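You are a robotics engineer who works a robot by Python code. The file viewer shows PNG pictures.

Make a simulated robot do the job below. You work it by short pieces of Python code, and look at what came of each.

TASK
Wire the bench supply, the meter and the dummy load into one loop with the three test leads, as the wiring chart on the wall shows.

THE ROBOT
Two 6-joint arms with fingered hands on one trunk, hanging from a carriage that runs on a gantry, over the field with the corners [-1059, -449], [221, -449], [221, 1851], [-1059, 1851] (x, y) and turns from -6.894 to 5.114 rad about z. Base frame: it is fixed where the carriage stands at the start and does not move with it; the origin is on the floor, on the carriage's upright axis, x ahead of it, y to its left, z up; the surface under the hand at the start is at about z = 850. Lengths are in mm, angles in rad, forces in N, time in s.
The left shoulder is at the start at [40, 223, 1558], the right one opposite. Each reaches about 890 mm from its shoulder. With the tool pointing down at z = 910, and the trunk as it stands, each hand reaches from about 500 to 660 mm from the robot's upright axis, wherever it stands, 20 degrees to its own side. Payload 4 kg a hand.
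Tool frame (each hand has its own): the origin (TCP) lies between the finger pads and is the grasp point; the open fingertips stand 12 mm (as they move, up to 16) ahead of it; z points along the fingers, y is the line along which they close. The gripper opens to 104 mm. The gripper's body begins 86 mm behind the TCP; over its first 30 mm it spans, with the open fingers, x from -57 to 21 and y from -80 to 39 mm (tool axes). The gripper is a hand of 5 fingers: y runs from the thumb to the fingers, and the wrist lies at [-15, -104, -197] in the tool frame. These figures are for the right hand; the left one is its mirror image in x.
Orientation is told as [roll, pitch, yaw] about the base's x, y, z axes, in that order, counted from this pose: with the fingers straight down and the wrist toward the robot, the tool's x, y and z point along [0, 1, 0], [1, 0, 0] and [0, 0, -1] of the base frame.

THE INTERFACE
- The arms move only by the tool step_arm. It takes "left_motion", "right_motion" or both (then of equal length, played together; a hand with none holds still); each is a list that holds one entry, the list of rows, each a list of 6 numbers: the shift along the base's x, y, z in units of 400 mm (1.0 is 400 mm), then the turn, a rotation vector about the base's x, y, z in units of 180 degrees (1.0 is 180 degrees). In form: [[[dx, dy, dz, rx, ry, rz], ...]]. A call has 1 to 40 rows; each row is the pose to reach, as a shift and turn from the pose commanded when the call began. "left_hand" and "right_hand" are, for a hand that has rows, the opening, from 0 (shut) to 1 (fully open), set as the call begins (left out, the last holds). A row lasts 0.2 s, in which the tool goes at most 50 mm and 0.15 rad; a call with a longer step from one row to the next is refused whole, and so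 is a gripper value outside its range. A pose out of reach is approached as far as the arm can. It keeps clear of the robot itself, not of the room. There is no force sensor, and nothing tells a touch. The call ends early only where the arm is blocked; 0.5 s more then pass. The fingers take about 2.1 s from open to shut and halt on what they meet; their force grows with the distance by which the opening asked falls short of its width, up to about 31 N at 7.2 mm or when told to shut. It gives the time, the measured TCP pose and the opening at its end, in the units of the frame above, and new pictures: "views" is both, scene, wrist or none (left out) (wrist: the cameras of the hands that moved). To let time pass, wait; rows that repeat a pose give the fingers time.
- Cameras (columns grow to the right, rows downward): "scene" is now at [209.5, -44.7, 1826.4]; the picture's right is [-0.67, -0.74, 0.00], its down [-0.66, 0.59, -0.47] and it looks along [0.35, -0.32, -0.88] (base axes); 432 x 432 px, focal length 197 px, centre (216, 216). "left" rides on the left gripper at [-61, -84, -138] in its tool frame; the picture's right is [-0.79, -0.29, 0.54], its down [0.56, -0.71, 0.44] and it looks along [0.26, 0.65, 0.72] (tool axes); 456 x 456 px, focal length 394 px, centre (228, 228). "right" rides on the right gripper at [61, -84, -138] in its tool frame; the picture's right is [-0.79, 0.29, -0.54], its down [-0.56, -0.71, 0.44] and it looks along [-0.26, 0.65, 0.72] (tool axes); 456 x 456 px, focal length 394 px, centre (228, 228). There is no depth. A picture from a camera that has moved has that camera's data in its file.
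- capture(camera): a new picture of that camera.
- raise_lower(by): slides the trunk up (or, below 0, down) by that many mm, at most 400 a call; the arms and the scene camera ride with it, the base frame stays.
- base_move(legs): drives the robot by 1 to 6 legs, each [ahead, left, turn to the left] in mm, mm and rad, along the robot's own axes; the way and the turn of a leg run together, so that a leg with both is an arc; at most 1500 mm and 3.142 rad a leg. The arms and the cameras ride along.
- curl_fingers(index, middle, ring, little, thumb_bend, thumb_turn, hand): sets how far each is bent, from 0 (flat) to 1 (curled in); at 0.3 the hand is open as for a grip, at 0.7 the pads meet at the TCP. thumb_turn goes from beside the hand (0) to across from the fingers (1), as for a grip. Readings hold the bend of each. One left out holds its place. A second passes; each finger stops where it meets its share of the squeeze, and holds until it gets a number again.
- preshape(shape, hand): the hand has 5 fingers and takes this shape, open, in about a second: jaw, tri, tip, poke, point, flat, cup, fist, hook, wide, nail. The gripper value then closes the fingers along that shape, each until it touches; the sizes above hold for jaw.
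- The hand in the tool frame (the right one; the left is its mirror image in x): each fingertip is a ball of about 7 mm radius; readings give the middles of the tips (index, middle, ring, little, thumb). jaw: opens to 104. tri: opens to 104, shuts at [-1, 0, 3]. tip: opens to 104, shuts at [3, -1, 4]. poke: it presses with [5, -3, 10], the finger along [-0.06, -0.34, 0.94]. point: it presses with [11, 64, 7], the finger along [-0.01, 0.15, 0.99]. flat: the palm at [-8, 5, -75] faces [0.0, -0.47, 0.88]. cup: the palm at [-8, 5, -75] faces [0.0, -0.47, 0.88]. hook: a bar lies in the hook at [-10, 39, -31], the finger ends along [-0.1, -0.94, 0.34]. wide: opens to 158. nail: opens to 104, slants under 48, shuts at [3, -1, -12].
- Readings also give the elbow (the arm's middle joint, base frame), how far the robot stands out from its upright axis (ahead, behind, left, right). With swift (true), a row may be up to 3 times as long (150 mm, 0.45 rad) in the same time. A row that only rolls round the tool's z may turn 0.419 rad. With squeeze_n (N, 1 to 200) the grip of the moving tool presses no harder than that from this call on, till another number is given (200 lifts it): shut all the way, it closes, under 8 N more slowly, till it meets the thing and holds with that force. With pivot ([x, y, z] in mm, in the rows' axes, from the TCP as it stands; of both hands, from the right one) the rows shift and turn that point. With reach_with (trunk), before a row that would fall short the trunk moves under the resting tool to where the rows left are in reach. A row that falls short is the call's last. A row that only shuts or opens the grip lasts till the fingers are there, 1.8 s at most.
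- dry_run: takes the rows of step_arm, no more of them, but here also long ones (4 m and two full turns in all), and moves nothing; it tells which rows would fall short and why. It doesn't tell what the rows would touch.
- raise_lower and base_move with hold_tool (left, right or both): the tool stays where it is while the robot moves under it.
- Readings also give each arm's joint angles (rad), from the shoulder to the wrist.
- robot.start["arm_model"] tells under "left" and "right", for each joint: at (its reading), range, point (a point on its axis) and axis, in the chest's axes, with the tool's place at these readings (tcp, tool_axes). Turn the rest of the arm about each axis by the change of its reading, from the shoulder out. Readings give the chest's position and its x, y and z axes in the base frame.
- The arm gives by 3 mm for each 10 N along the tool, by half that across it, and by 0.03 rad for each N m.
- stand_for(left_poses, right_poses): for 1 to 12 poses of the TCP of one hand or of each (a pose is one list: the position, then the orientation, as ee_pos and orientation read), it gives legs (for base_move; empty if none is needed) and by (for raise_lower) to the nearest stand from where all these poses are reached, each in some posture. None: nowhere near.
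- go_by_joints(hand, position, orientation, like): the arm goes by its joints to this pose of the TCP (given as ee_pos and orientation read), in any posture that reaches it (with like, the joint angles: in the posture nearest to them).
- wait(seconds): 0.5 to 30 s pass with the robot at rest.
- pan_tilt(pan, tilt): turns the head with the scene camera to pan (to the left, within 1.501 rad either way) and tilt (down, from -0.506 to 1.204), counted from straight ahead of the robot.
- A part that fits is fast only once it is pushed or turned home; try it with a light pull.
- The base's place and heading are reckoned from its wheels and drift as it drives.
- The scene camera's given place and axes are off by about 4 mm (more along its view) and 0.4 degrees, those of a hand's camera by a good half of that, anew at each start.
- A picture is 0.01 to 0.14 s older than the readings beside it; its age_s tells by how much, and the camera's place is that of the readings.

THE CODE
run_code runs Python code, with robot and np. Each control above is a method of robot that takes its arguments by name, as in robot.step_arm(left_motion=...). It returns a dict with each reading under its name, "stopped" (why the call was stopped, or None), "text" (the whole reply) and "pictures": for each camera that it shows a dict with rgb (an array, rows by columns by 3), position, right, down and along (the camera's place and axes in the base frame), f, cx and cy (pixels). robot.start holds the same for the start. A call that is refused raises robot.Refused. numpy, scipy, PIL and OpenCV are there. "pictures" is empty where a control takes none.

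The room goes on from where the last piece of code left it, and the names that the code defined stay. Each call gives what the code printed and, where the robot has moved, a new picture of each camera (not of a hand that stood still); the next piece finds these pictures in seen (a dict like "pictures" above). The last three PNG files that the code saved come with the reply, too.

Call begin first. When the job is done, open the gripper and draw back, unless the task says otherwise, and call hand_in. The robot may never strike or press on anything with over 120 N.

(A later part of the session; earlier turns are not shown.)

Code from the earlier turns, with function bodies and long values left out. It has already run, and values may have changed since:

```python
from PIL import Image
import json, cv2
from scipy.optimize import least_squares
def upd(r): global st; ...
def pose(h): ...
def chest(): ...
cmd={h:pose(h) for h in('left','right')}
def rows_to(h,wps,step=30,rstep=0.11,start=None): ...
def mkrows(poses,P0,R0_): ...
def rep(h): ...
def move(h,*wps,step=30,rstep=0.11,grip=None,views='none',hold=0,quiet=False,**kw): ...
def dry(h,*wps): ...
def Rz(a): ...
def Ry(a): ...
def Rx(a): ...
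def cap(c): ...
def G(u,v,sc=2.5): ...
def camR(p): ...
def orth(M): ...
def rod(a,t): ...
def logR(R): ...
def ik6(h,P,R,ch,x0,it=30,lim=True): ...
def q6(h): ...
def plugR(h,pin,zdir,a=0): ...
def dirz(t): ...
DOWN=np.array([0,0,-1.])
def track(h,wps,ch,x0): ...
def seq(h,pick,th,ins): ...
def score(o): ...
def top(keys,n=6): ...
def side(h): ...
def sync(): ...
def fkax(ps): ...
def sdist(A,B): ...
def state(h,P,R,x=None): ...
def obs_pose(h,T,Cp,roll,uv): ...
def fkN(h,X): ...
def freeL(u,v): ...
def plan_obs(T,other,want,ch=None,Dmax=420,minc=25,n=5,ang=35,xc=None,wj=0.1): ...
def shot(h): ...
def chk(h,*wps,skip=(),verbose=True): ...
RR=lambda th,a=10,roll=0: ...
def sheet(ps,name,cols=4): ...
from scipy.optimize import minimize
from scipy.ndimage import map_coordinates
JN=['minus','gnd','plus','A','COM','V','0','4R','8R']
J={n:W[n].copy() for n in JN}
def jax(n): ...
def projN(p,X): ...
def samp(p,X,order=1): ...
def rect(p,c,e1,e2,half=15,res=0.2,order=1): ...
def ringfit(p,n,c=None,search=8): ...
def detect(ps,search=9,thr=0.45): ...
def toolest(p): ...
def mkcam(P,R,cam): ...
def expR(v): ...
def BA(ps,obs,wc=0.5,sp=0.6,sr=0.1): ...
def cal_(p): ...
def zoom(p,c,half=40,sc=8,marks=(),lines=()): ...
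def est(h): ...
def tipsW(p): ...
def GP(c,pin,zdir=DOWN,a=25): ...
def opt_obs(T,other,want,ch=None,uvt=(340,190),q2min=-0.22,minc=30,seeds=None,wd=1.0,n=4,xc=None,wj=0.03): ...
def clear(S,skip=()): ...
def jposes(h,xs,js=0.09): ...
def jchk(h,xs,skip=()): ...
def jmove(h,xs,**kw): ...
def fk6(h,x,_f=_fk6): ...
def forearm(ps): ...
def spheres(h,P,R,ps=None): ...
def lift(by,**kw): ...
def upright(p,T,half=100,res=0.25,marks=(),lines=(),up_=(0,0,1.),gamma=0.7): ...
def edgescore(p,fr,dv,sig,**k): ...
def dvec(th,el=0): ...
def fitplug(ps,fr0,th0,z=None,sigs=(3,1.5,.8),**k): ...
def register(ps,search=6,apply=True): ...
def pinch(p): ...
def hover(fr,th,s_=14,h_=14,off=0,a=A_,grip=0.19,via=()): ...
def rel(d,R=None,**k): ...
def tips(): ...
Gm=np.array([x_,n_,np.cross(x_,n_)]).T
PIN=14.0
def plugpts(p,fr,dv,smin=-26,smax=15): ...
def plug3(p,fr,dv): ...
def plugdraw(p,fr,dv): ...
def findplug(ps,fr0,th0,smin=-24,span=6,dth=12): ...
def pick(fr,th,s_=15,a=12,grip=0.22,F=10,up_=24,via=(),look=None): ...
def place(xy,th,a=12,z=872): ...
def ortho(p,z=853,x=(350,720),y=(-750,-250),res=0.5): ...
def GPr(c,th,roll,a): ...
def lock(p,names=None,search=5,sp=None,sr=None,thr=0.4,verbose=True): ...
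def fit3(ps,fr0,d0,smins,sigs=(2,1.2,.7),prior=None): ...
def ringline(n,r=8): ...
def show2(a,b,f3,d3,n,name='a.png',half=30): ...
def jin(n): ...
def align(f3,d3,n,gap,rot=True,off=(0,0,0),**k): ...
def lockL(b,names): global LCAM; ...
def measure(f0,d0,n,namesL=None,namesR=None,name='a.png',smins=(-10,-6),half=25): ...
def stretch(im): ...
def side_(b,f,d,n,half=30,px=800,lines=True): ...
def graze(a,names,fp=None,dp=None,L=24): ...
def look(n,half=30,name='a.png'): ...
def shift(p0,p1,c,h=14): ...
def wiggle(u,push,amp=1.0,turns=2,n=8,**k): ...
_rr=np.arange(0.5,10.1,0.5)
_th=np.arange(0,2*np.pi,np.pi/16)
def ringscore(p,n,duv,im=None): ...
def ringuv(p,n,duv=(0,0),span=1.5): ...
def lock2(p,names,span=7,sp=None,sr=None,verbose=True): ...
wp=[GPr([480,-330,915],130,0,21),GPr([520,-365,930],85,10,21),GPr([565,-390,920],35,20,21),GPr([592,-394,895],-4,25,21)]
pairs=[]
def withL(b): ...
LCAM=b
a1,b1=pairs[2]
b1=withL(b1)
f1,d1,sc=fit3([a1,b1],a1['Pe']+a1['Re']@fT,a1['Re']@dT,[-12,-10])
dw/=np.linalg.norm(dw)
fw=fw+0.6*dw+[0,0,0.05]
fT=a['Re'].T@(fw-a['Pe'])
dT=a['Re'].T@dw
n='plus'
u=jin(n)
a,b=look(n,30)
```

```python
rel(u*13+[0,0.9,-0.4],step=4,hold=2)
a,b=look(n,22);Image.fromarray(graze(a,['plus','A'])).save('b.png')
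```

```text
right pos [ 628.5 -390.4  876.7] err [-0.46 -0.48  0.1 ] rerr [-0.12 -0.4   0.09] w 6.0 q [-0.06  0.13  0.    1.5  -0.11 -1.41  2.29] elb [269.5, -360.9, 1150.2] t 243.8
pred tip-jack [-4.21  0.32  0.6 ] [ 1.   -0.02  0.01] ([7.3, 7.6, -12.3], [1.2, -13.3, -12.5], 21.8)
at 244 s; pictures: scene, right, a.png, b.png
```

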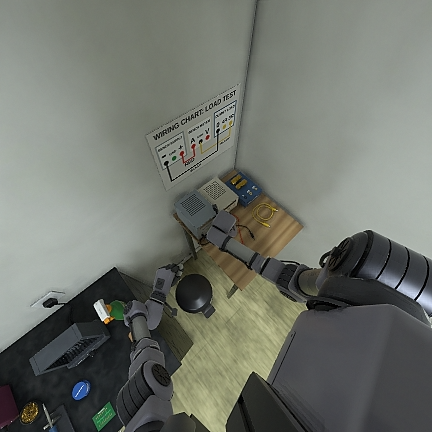

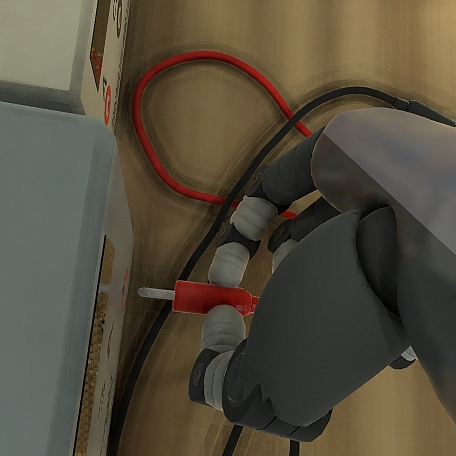

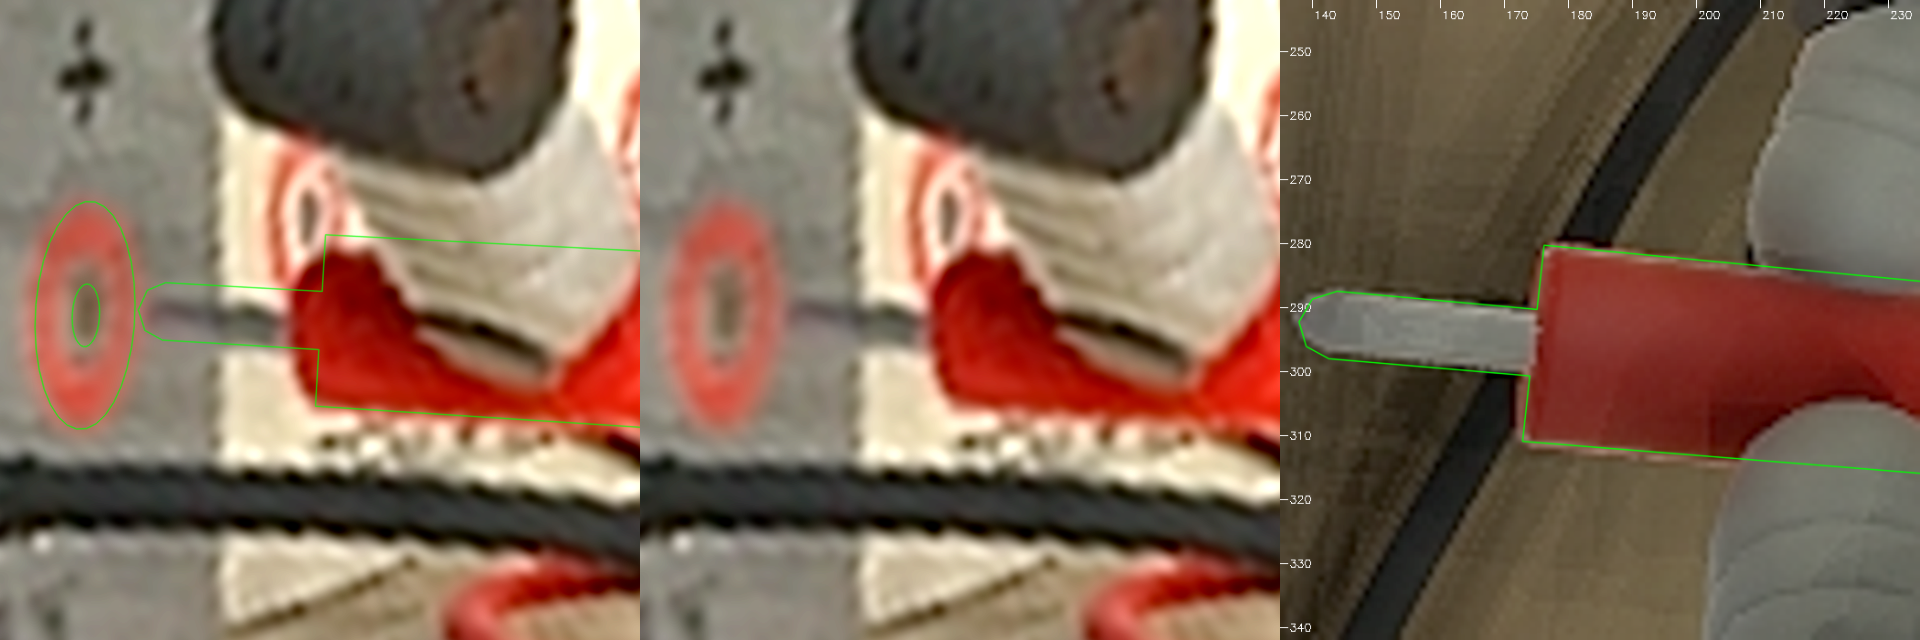

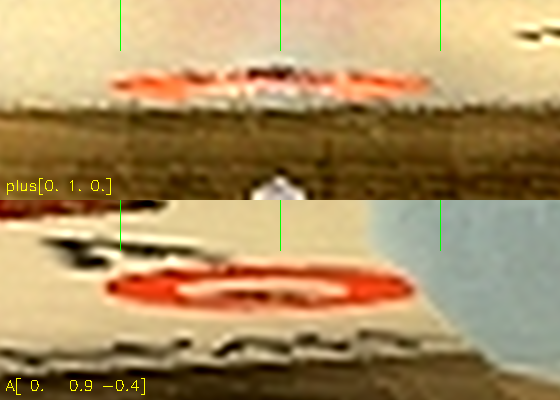

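```python
rel(u*2+[0,-0.3,0.1],step=2,quiet=True);rel(u*8.5,step=1.5,hold=2)
a,b=look(n,22)
```

```text
right pos [ 638.1 -391.2  876.8] err [-1.36 -0.77  0.1 ] rerr [-0.28 -0.34  0.03] w 5.3 q [-0.03  0.13  0.    1.47 -0.1  -1.41  2.29] elb [276.5, -359.3, 1152.9] t 246.6
pred tip-jack [ 5.69 -0.2   1.07] [ 1.   -0.02  0.01] ([7.3, 7.6, -12.3], [-0.9, -12.5, -12.3], 21.7)
at 247 s; pictures: scene, right, a.png
```

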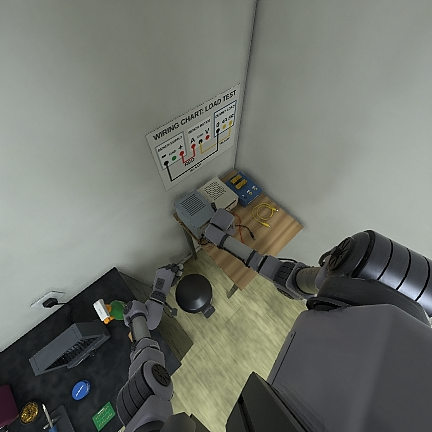

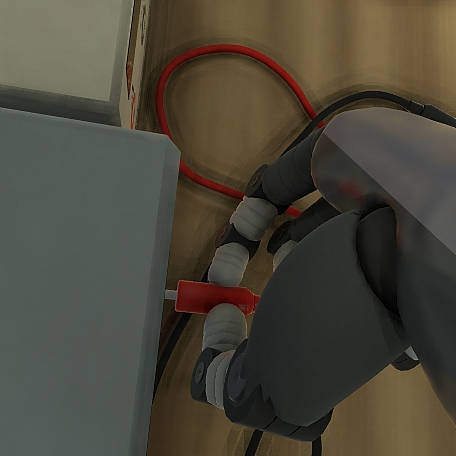

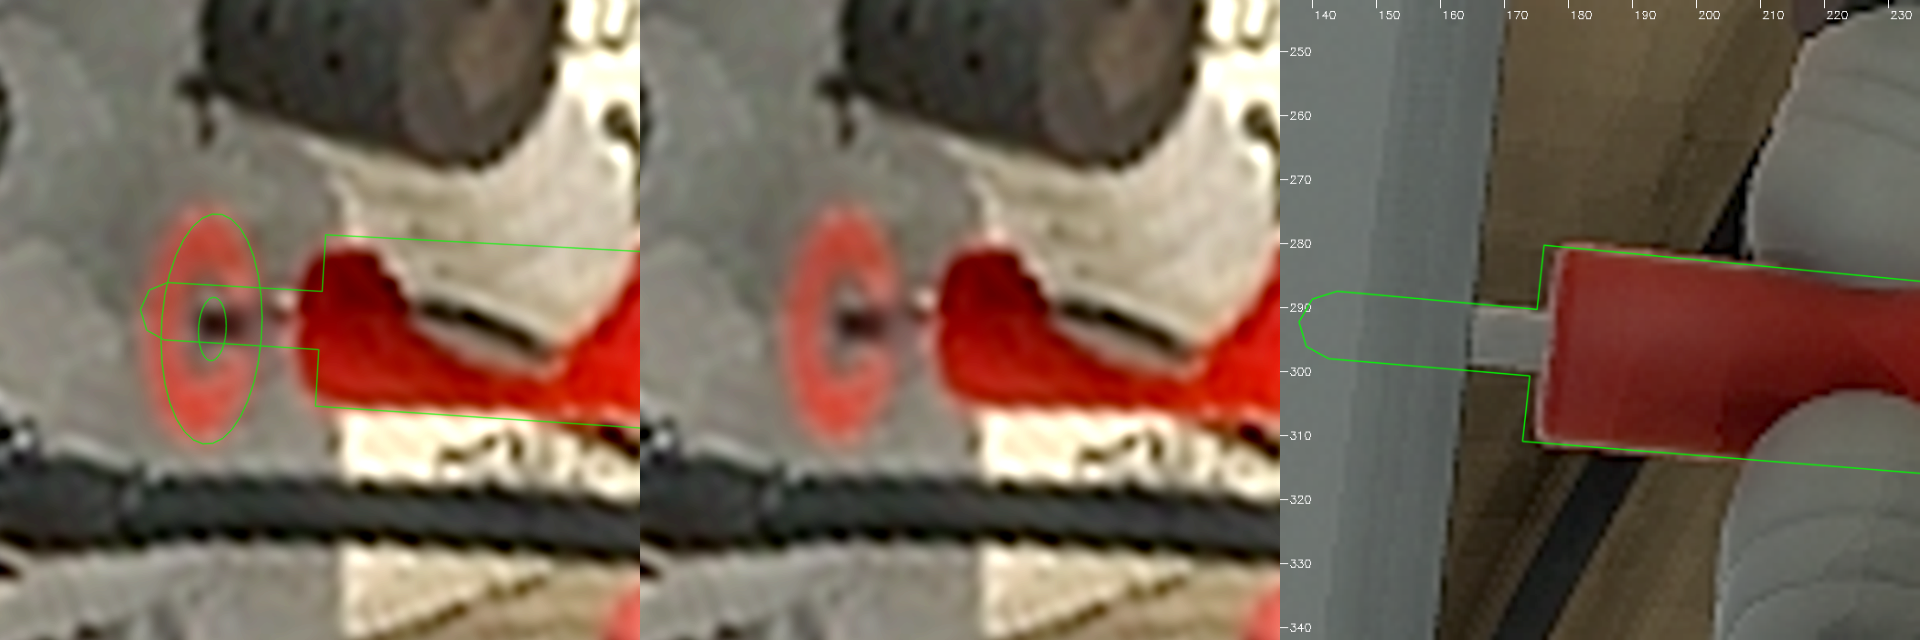

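```python
rel([0,0,0],grip=0,squeeze_n=14,hold=0,quiet=True)
wiggle(u,7,0.8,turns=2)
a,b=look(n,22,'b.png')
wiggle(u,6,1.0,turns=2)
a,b=look(n,22)
```

```text
right pos [ 641.8 -390.4  875.7] err [-4.65  0.18 -1.  ] rerr [-0.2   0.01 -0.01] w 4.6 q [-0.01  0.13  0.    1.45 -0.1  -1.41  2.29] elb [285.4, -361.1, 1149.3] t 251.0
pred tip-jack [10.13 -0.15  0.09] [ 1.   -0.02  0.  ] ([7.5, 7.3, -12.3], [0.4, -12.5, -12.3], 21.0)
right pos [ 648.9 -390.8  876.4] err [-3.55 -0.1  -0.3 ] rerr [-0.27  0.15 -0.02] w 4.9 q [ 0.01  0.13  0.    1.43 -0.1  -1.41  2.29] elb [292.0, -357.6, 1152.5] t 254.9
pred tip-jack [16.76 -0.1   0.29] [ 1.   -0.02 -0.  ] ([7.5, 7.3, -12.3], [-0.3, -12.0, -14.7], 21.0)
at 255 s; pictures: scene, right, b.png, a.png
```

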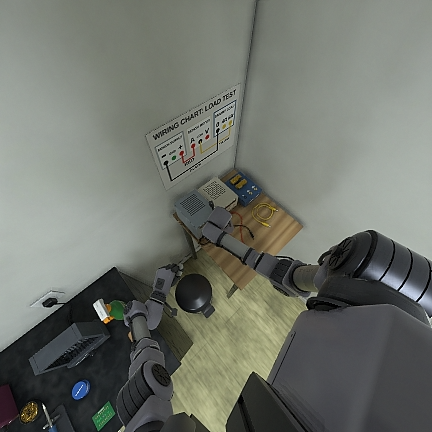

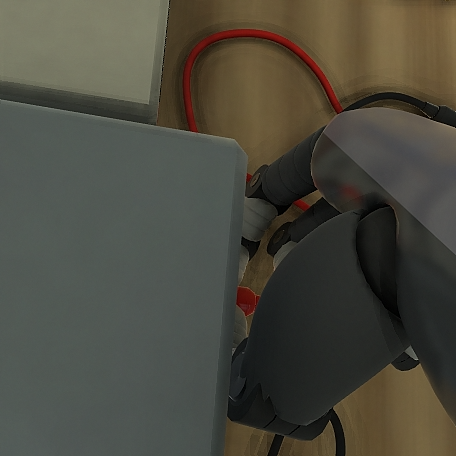

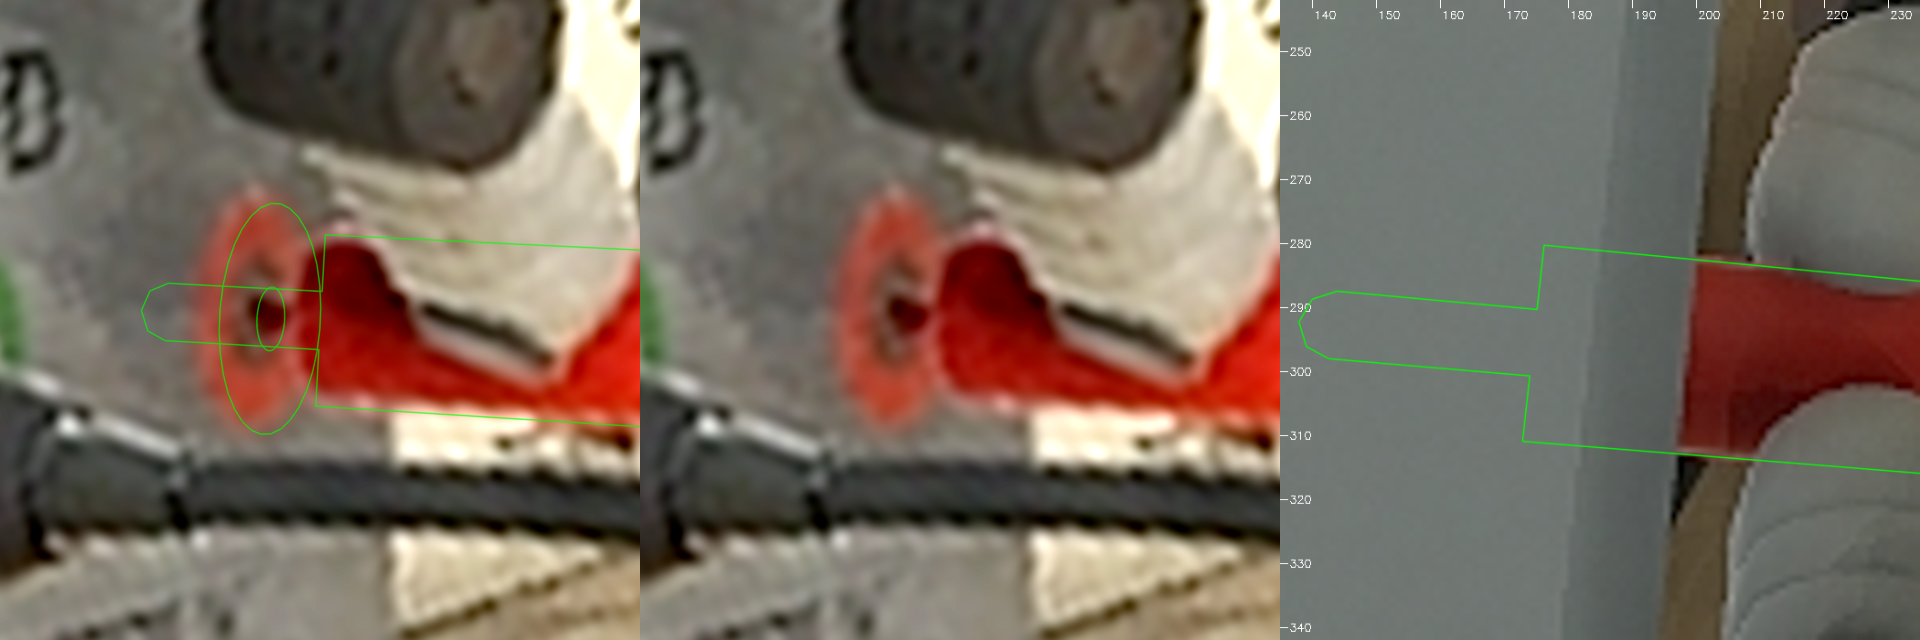

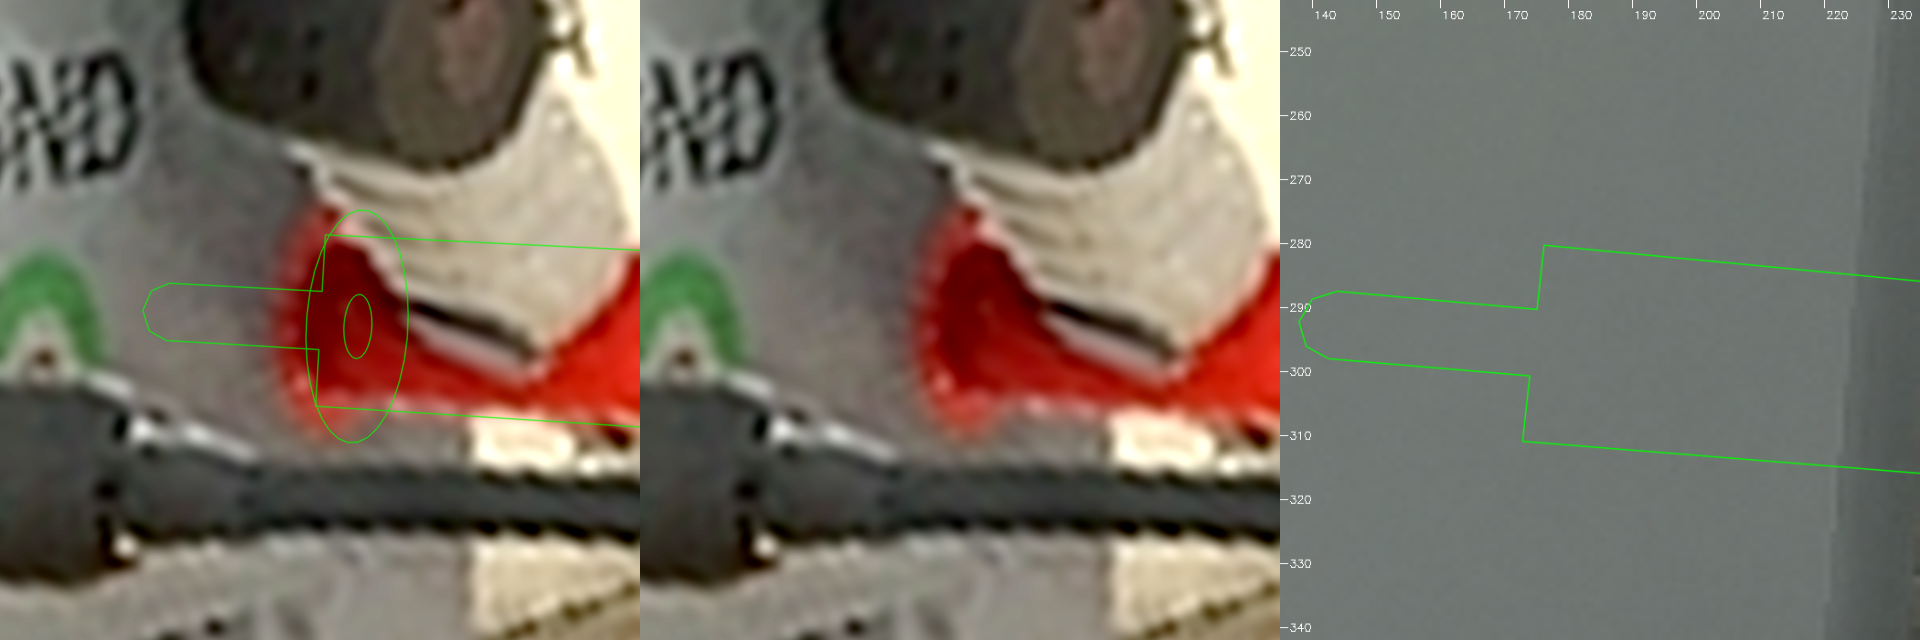

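```python
def finish(n,push=1.5,back=5.0):
    u=jin(n);wiggle(u,push,0.7,turns=1)
    rel(-u*back,step=1.5,hold=1)
    rel([0,0,0],grip=0.26,hold=3,quiet=True)
    ud=-cmd['right'][1]@Gm[:,2];rel(ud*22,step=5,quiet=True)
finish('plus')
rel([-30,0,15],step=10,hold=1)
a=lock2(cal_(shot('right')),['gnd','A'],span=3);b=lock2(withL(shot('left')),['gnd'],span=1,sp=.7,sr=.07)
show2(a,b,J['plus'],u,'plus','b.png',35)
move('right',GPr([560,-410,960],45,10,12),GPr([500,-420,940],110,0,10),quiet=True)
move('right',GP([485,-425,915],dirz(115),DOWN,10),hold=1);v1=cal_(shot('right'))
move('right',GP([468,-420,900],dirz(150),DOWN,14),hold=1);v2=cal_(shot('right'))
fr,th,sc=findplug([v1,v2],[441,-404,855.7],150,smin=-22,span=9,dth=16);print(fr,th,sc)
sheet([zoom(p,projN(p,fr-8*dvec(th)),70,4,lines=plugdraw(p,fr,dvec(th))) for p in (v1,v2)],'a.png',2)
Image.fromarray(ortho(v1)).save('c.png')
```

```text
right pos [ 649.  -391.   876.5] err [-4.95 -0.27 -0.2 ] rerr [-0.15 -0.01 -0.01] w 4.9 q [ 0.01  0.13  0.    1.43 -0.1  -1.41  2.29] elb [292.0, -357.6, 1152.5] t 257.2
right pos [ 648.4 -390.9  876.5] err [-0.55 -0.27 -0.2 ] rerr [-0.1  -0.19  0.14] w 4.7 q [ 0.    0.13  0.    1.43 -0.1  -1.41  2.29] elb [292.9, -358.8, 1152.6] t 258.3
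right pos [ 612.  -398.1  912. ] err [0.65 0.44 1.23] rerr [-0.05 -0.21  0.02] w 29.2 q [-0.13  0.16  0.    1.68 -0.07 -1.52  2.29] elb [249.3, -377.6, 1152.8] t 263.1
lock2 right [ 0.03  0.34 -0.57  0.    0.01  0.11] [('gnd', 23, [0.0, -0.0]), ('A', 63, [-0.0, 0.0])]
lock2 left [-0.01  0.04 -0.37  0.02  0.01  0.  ] [('gnd', 17, [0.0, 0.0])]
right pos [ 485.4 -426.3  900.9] err [-0.78  0.3  -0.56] rerr [-0.08  0.03  0.11] w 29.2 q [-0.72  0.54  0.    1.91  0.47 -0.51  0.23] elb [120.4, -527.3, 1250.5] t 268.8
right pos [ 466.8 -418.1  888.1] err [-2.26  2.06  1.74] rerr [0.34 0.06 0.38] w 29.2 q [-0.59  0.7   0.    1.8   1.26 -0.78 -0.73] elb [180.5, -563.0, 1260.3] t 270.6
[ 438.  -404.   855.7] 153.30228784031732 1.5336572788773815
at 271 s; pictures: scene, right, b.png, a.png, c.png
```

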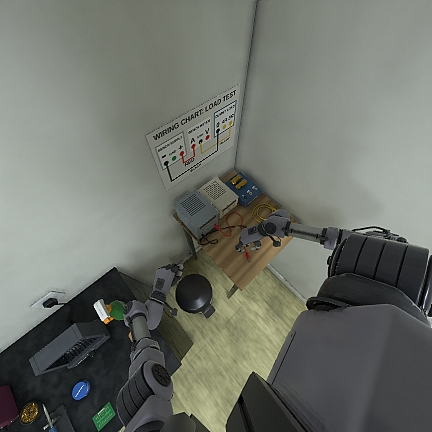

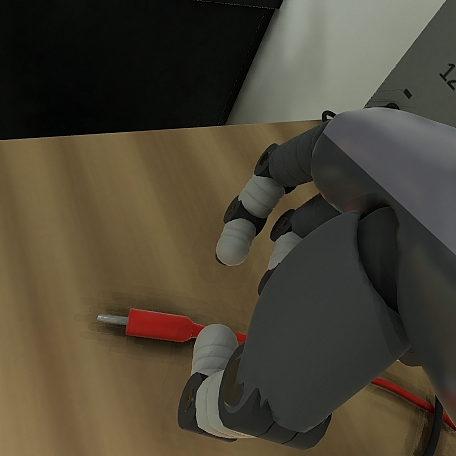

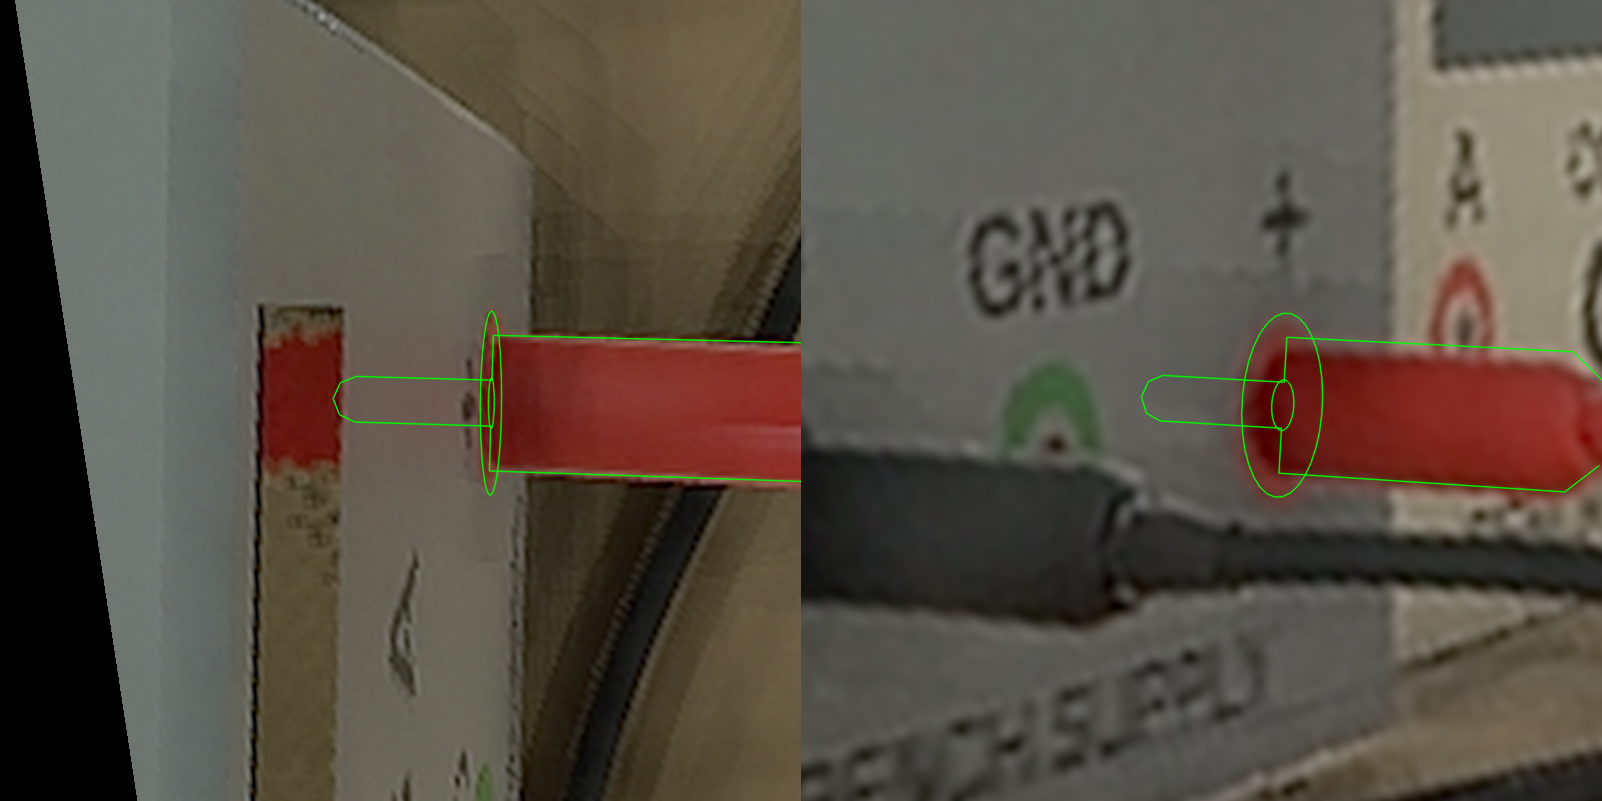

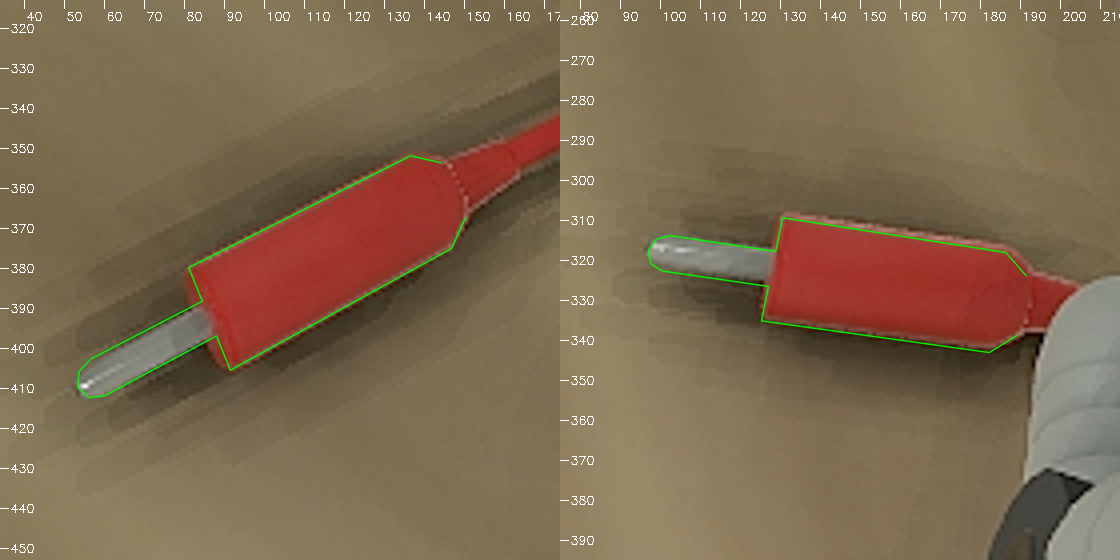

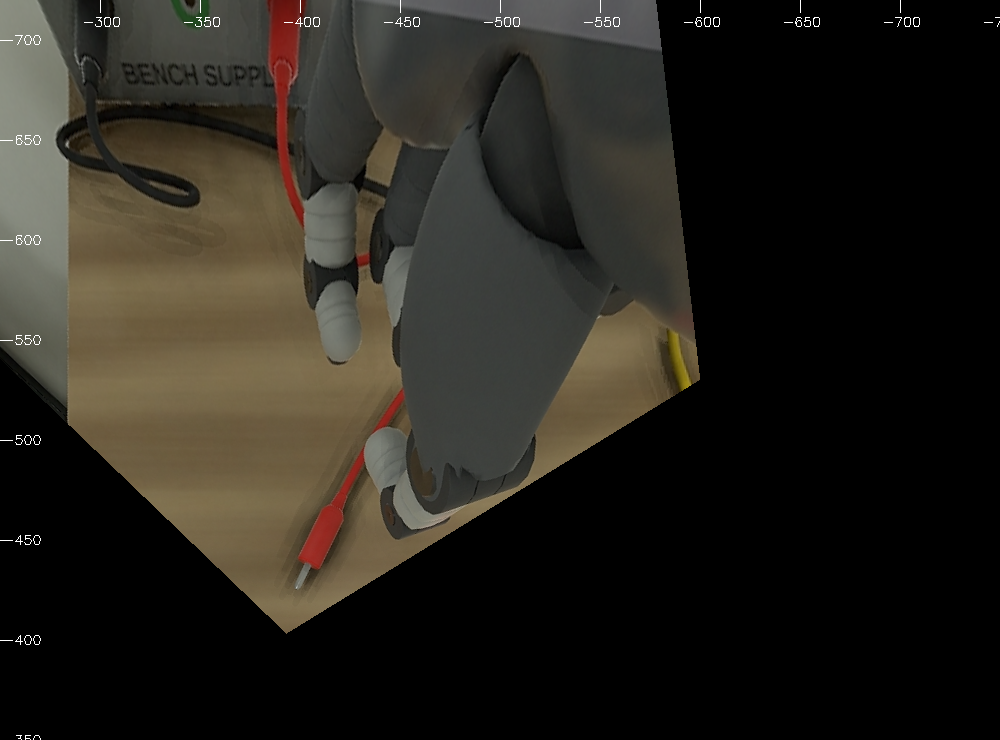

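```python
Pi,Ri=GPr(J['A']-[16,0,0],0,25,17);o=ik6('right',Pi,Ri,chest(),np.array([0,0.1,1.5,-0.1,-1.2,2.3]));S=spheres('right',Pi,Ri,o[1])
out=opt_obs(J['A'],S,[-0.36,1,0.22],q2min=-0.19,minc=35,seeds=[q6('left')],wj=0.08,uvt=(335,190),wd=4)
xd=out[0]['x'];jchk('left',[xd])
```

```text
1.37 [ 589. -140.  891.] [-0.93 -0.41 -0.45] [ 0.53 -0.19  0.3   1.5  -1.12 -1.43] D 493 cam [505. -16. 977.] uv [349. 195.] (49.993, 'bottle2', 5) 233
jchk (49.993, 'bottle2', 5) other 242
at 271 s; pictures: none, as the robot has not moved
```

```python
jmove('left',[xd],hold=1)
qs=pick(fr,th,s_=17,a=21,F=10,up_=24)
LCAM=lock2(shot('left'),['gnd','A','COM','V'])
Image.fromarray(upright(LCAM,J['A'],60,.15,lines=[ringline(n) for n in JN[:6]])).save('b.png')
wp=[GPr([475,-425,915],130,0,21),GPr([520,-445,935],85,10,21),GPr([575,-462,925],35,20,21),GPr([607,-466,897],-4,26,21)]
chk('right',*wp,skip=('table',))
pairs=[]
for w in wp:
    move('right',w,step=15,rstep=0.09,hold=1);pairs.append((cal_(shot('right')),shot('left')));print(tips())
a=lock2(pairs[3][0],['A','COM'],span=3);b=lock2(withL(pairs[3][1]),['A','COM'],span=1,sp=.7,sr=.07);LCAM=b
fw,dw,sc=fit3([a,b],pinch(a)+[18,0,0],[1,0,0],[-12,-8]);fT=a['Re'].T@(fw-a['Pe']);dT=a['Re'].T@dw;print(fw,dw,sc,fT,dT.round(3))
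sheet([side_(b,fw,dw,'A',35,640),side_(b,fw,dw,'A',35,640,lines=False),cv2.resize(zoom(a,(185,292),55,6,lines=plugdraw(a,fw,dw)),(641,641))],'c.png',3)
```

```text
left pos [ 590.1 -142.4  891.6] err [ 0.93 -2.78  0.75] rerr [ 0.02  0.06 -0.15] w 0.0 q [ 0.52 -0.2   0.    0.33  1.48 -1.11 -1.41] elb [365.9, 92.3, 1217.1] t 272.8
right pos [ 450.1 -409.1  861.4] err [-2.67  1.88  2.06] rerr [0.25 0.22 0.05] w 22.0 q [-0.48  0.63  0.    1.66  1.34 -0.96 -0.85] elb [195.5, -541.5, 1232.7] t 274.7
fit [ 438.95 -403.58  855.7 ] 155.40193491819866 1.54 pinch rel: along 3.1847164270050783 across 0.33167102427030354 z 874.0042762856573 [8.4, 17.7, -12.3] [0.8, -18.9, -13.3]
right pos [ 454.5 -411.2  845.4] err [-0.96  1.51  2.47] rerr [0.25 0.22 0.05] w 23.7 q [-0.44  0.59  0.    1.58  1.34 -0.97 -0.91] elb [200.5, -526.8, 1222.1] t 277.1
down [ 454.2  -412.06  857.36] ([8.3, 17.7, -11.9], [0.2, -19.8, -12.6], 38.4)
shut [ 454.47 -413.03  857.35] ([7.3, 10.3, -10.8], [0.6, -13.9, -13.3], 25.2)
right pos [ 455.  -413.4  867.2] err [-0.46 -0.69  0.27] rerr [0.25 0.22 0.05] w 6.2 q [-0.49  0.65  0.    1.67  1.35 -0.95 -0.84] elb [198.0, -546.1, 1239.1] t 279.8
up [ 454.64 -414.63  880.09] ([7.2, 8.8, -12.6], [-0.1, -12.6, -12.7], 22.6)
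lock2 left [-4.21 -3.04  1.38 -0.32 -0.01 -0.07] [('gnd', 20, [0.0, 0.0]), ('A', 46, [0.0, -0.0]), ('COM', 78, [-0.0, 0.0]), ('V', 37, [-0.0, -0.0])]
chk (47.35, 'supply', 3) margin 0.47 other 239 q2min 0.33 [-0.21  0.33  1.6   0.09 -1.31  2.31]
right pos [ 472.8 -422.1  901.6] err [-2.07  2.13  0.26] rerr [ 0.14 -0.18  0.11] w 6.3 q [-0.67  0.75  0.    1.85  1.22 -0.6  -0.32] elb [170.7, -579.4, 1275.6] t 281.5
([7.2, 8.8, -12.6], [-0.1, -12.6, -12.7], 22.6)
right pos [ 517.8 -442.8  920.5] err [-0.28  1.36 -0.98] rerr [ 0.05 -0.3   0.07] w 6.3 q [-0.65  0.6   0.    1.92  0.37 -0.73  0.96] elb [148.1, -542.5, 1247.9] t 283.7
([7.2, 8.8, -12.6], [-0.1, -12.6, -12.7], 22.6)
right pos [ 574.8 -458.3  911.2] err [ 1.72 -0.21 -0.83] rerr [ 0.23 -0.14  0.18] w 6.3 q [-0.39  0.44  0.    1.79  0.16 -1.15  1.73] elb [192.0, -485.4, 1191.4] t 286.2
([7.2, 8.8, -12.6], [-0.1, -12.6, -12.7], 22.6)
right pos [ 607.9 -458.8  883.8] err [-0.16  1.63 -0.75] rerr [-0.3  -0.09  0.11] w 6.3 q [-0.21  0.33  0.    1.6   0.08 -1.31  2.31] elb [240.2, -437.4, 1166.8] t 288.4
([7.2, 8.8, -12.6], [-0.1, -12.6, -12.7], 22.6)
lock2 right [ 0.3   0.44 -0.08  0.    0.    0.02] [('A', 74, [0.0, -0.0]), ('COM', 115, [-0.0, 0.0])]
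lock2 left [-0.14 -0.03 -0.08  0.    0.   -0.01] [('A', 42, [0.0, 0.1]), ('COM', 72, [0.0, -0.1])]
[ 625.1  -463.57  897.75] [ 1.    0.   -0.01] 1.611962453581901 [19.55 -8.1  -6.2 ] [ 0.88 -0.28  0.39]
at 288 s; pictures: scene, right, left, a.png, b.png, c.png
```

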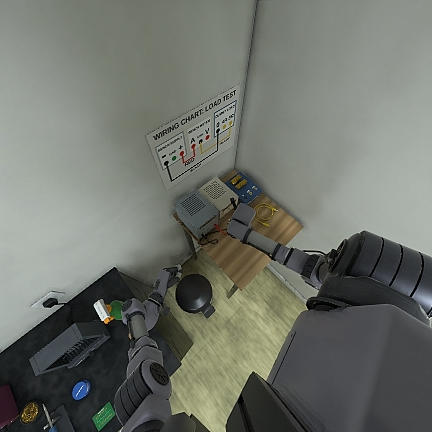

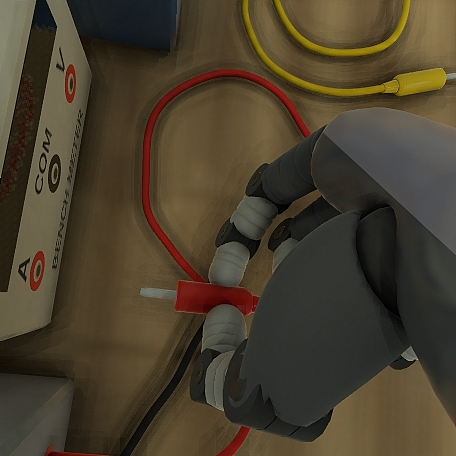

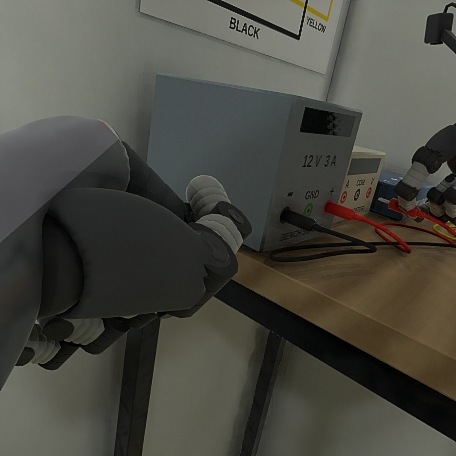

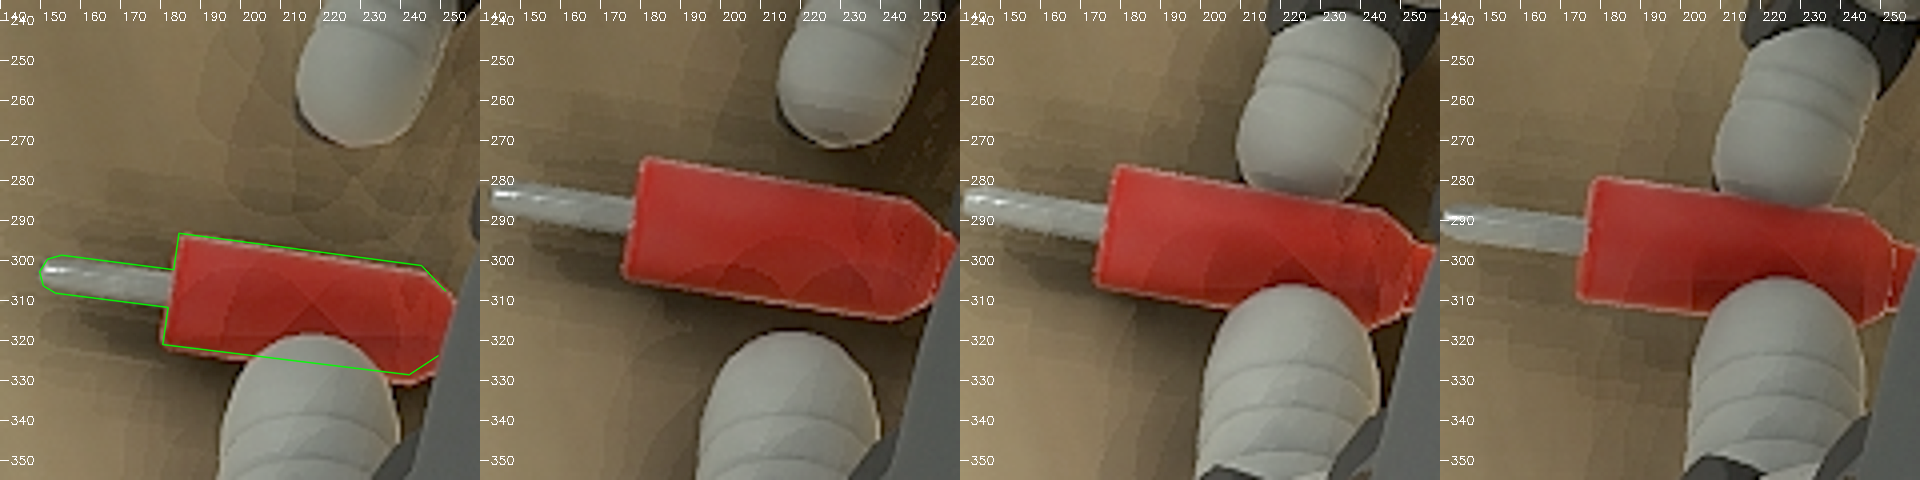

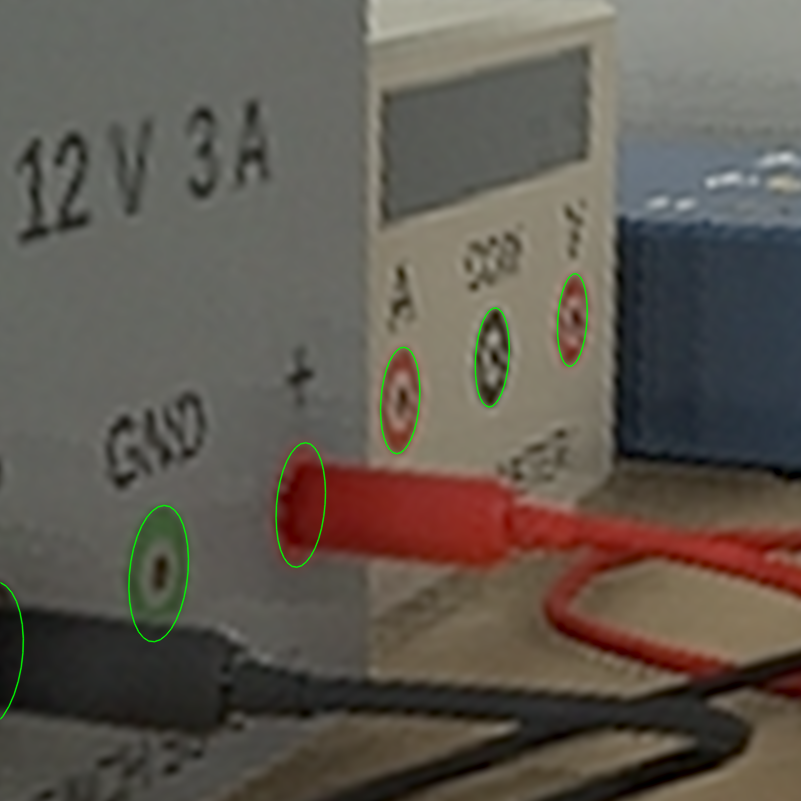

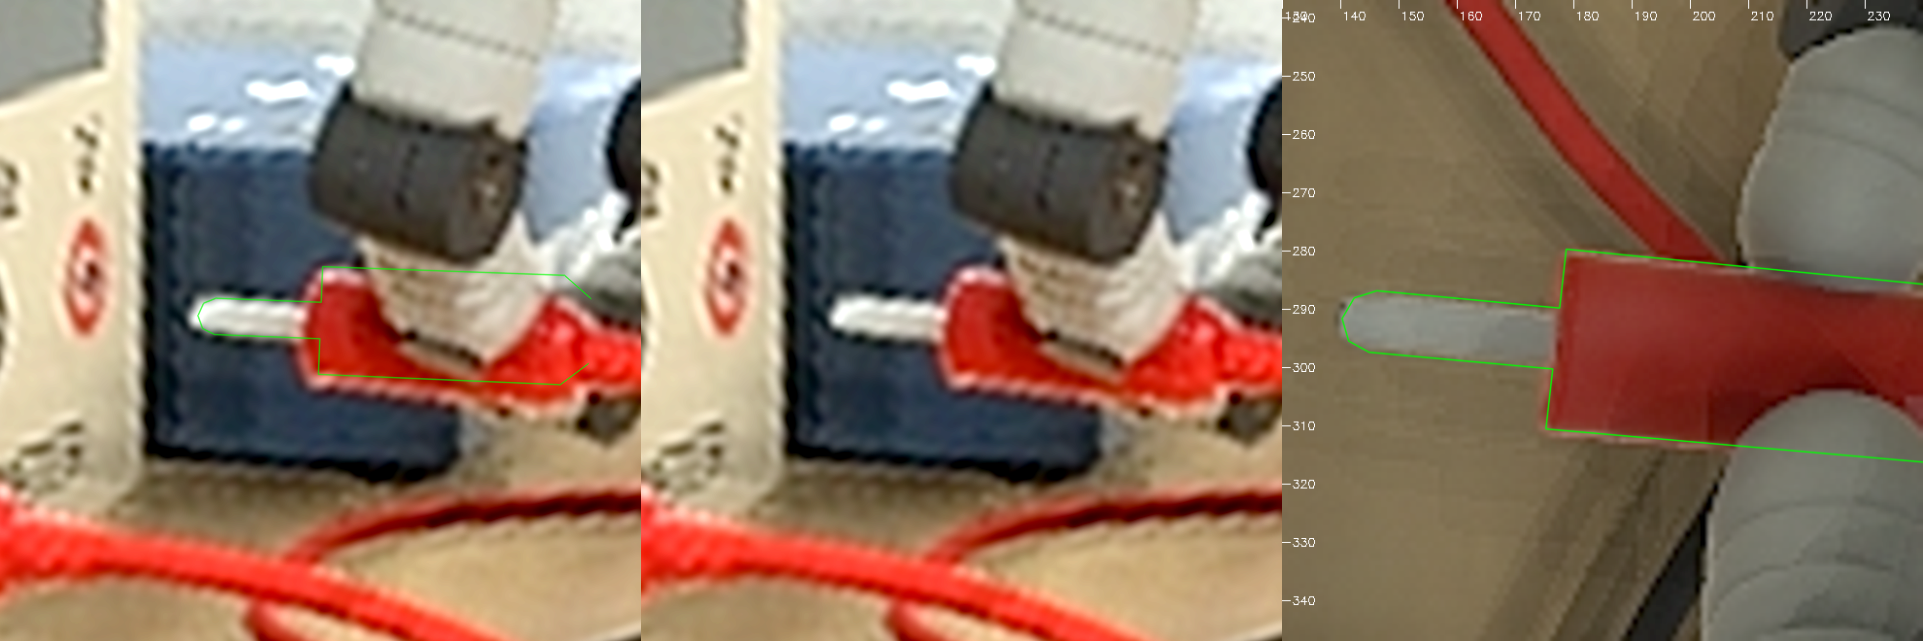

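```python
def repitch(fw,dw,dz,dtip=(0,0,0)):
    t=fw+PIN*dw+np.array(dtip);d=dw+np.array(dz);d/=np.linalg.norm(d);return t-PIN*d,d
fw,dw=repitch(fw,dw,[0,0,0.058],[0.2,0,0.1]);fT=a['Re'].T@(fw-a['Pe']);dT=a['Re'].T@dw;print(fT,dT)
n='A';u=jin(n);align(fw,dw,n,16)
a,b=look(n,30);Image.fromarray(graze(a,['A','COM'])).save('b.png')
```

```text
[19.59 -7.82 -5.52] [ 0.89 -0.31  0.34]
right pos [ 631.7 -462.5  874.6] err [-0.76  1.53 -0.65] rerr [-0.19 -0.    0.2 ] w 6.3 q [-0.09  0.32  0.    1.47  0.1  -1.34  2.26] elb [273.9, -425.3, 1164.1] t 290.0
pred tip-jack [-16.37  -0.12  -0.09] [ 1. -0. -0.] ([7.2, 8.8, -12.6], [-0.1, -12.6, -12.7], 22.6)
at 290 s; pictures: scene, right, a.png, b.png
```

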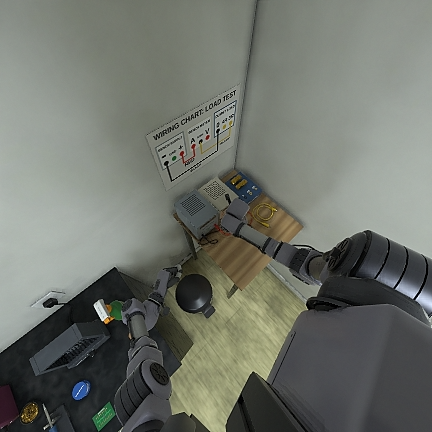

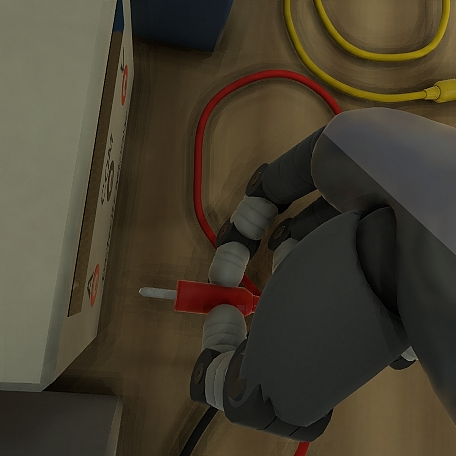

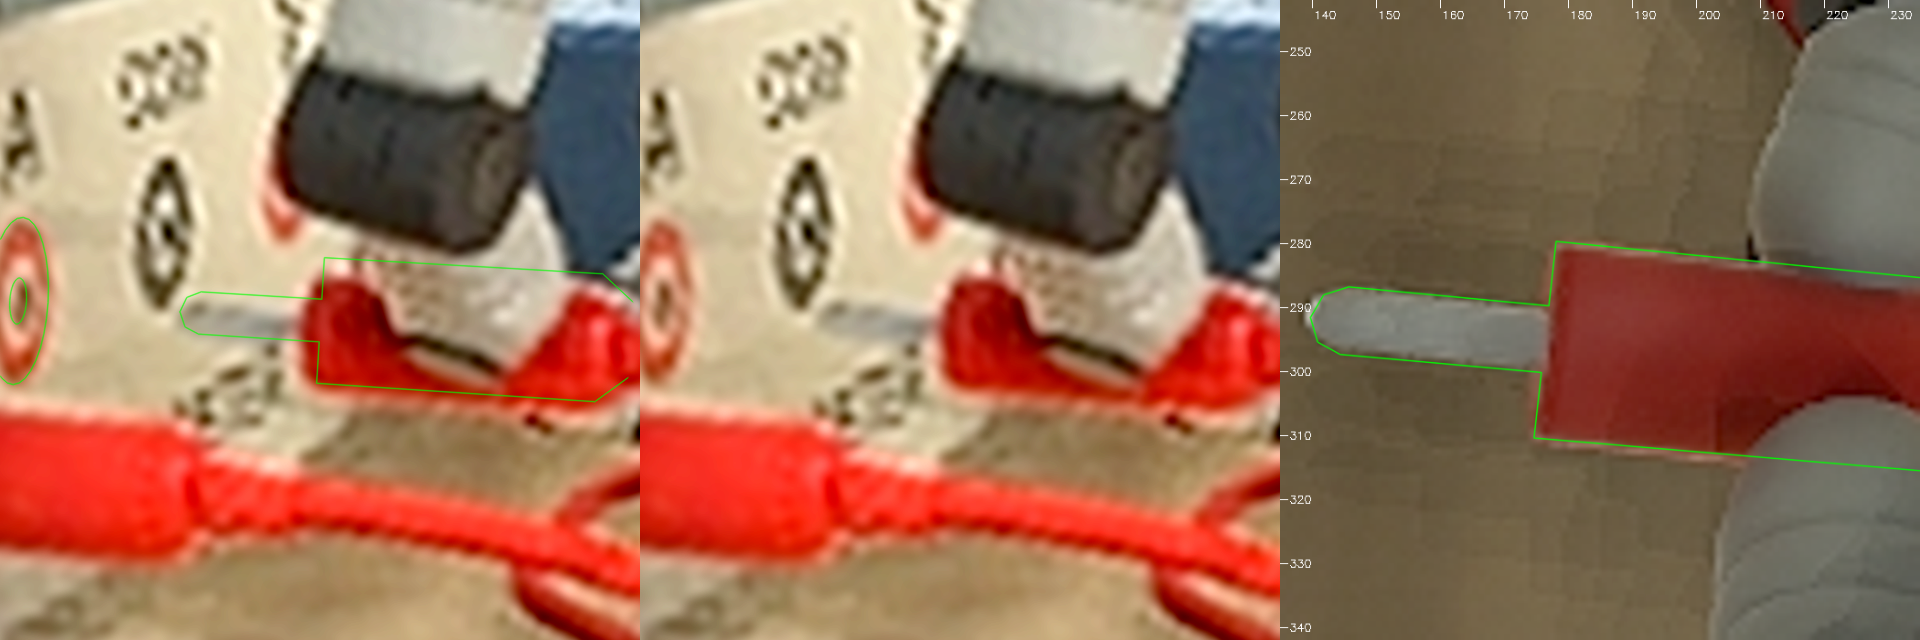

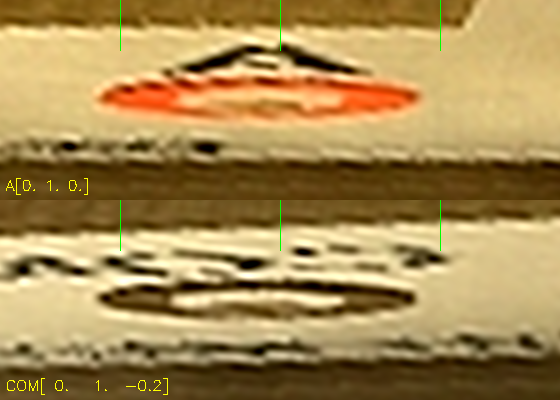

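```python
rel(u*12+[0,-1.0,0.6],step=4,hold=2)
a,b=look(n,22);Image.fromarray(graze(a,['A','COM'])).save('b.png')
```

```text
right pos [ 642.7 -463.   875.8] err [-1.76  2.04 -0.05] rerr [-0.19 -0.    0.26] w 6.3 q [-0.05  0.32  0.    1.43  0.1  -1.34  2.25] elb [288.5, -424.2, 1165.2] t 291.3
pred tip-jack [-4.8  -1.3   0.47] [ 1. -0. -0.] ([7.2, 8.8, -12.6], [-0.1, -12.6, -12.7], 22.6)
at 291 s; pictures: scene, right, a.png, b.png
```

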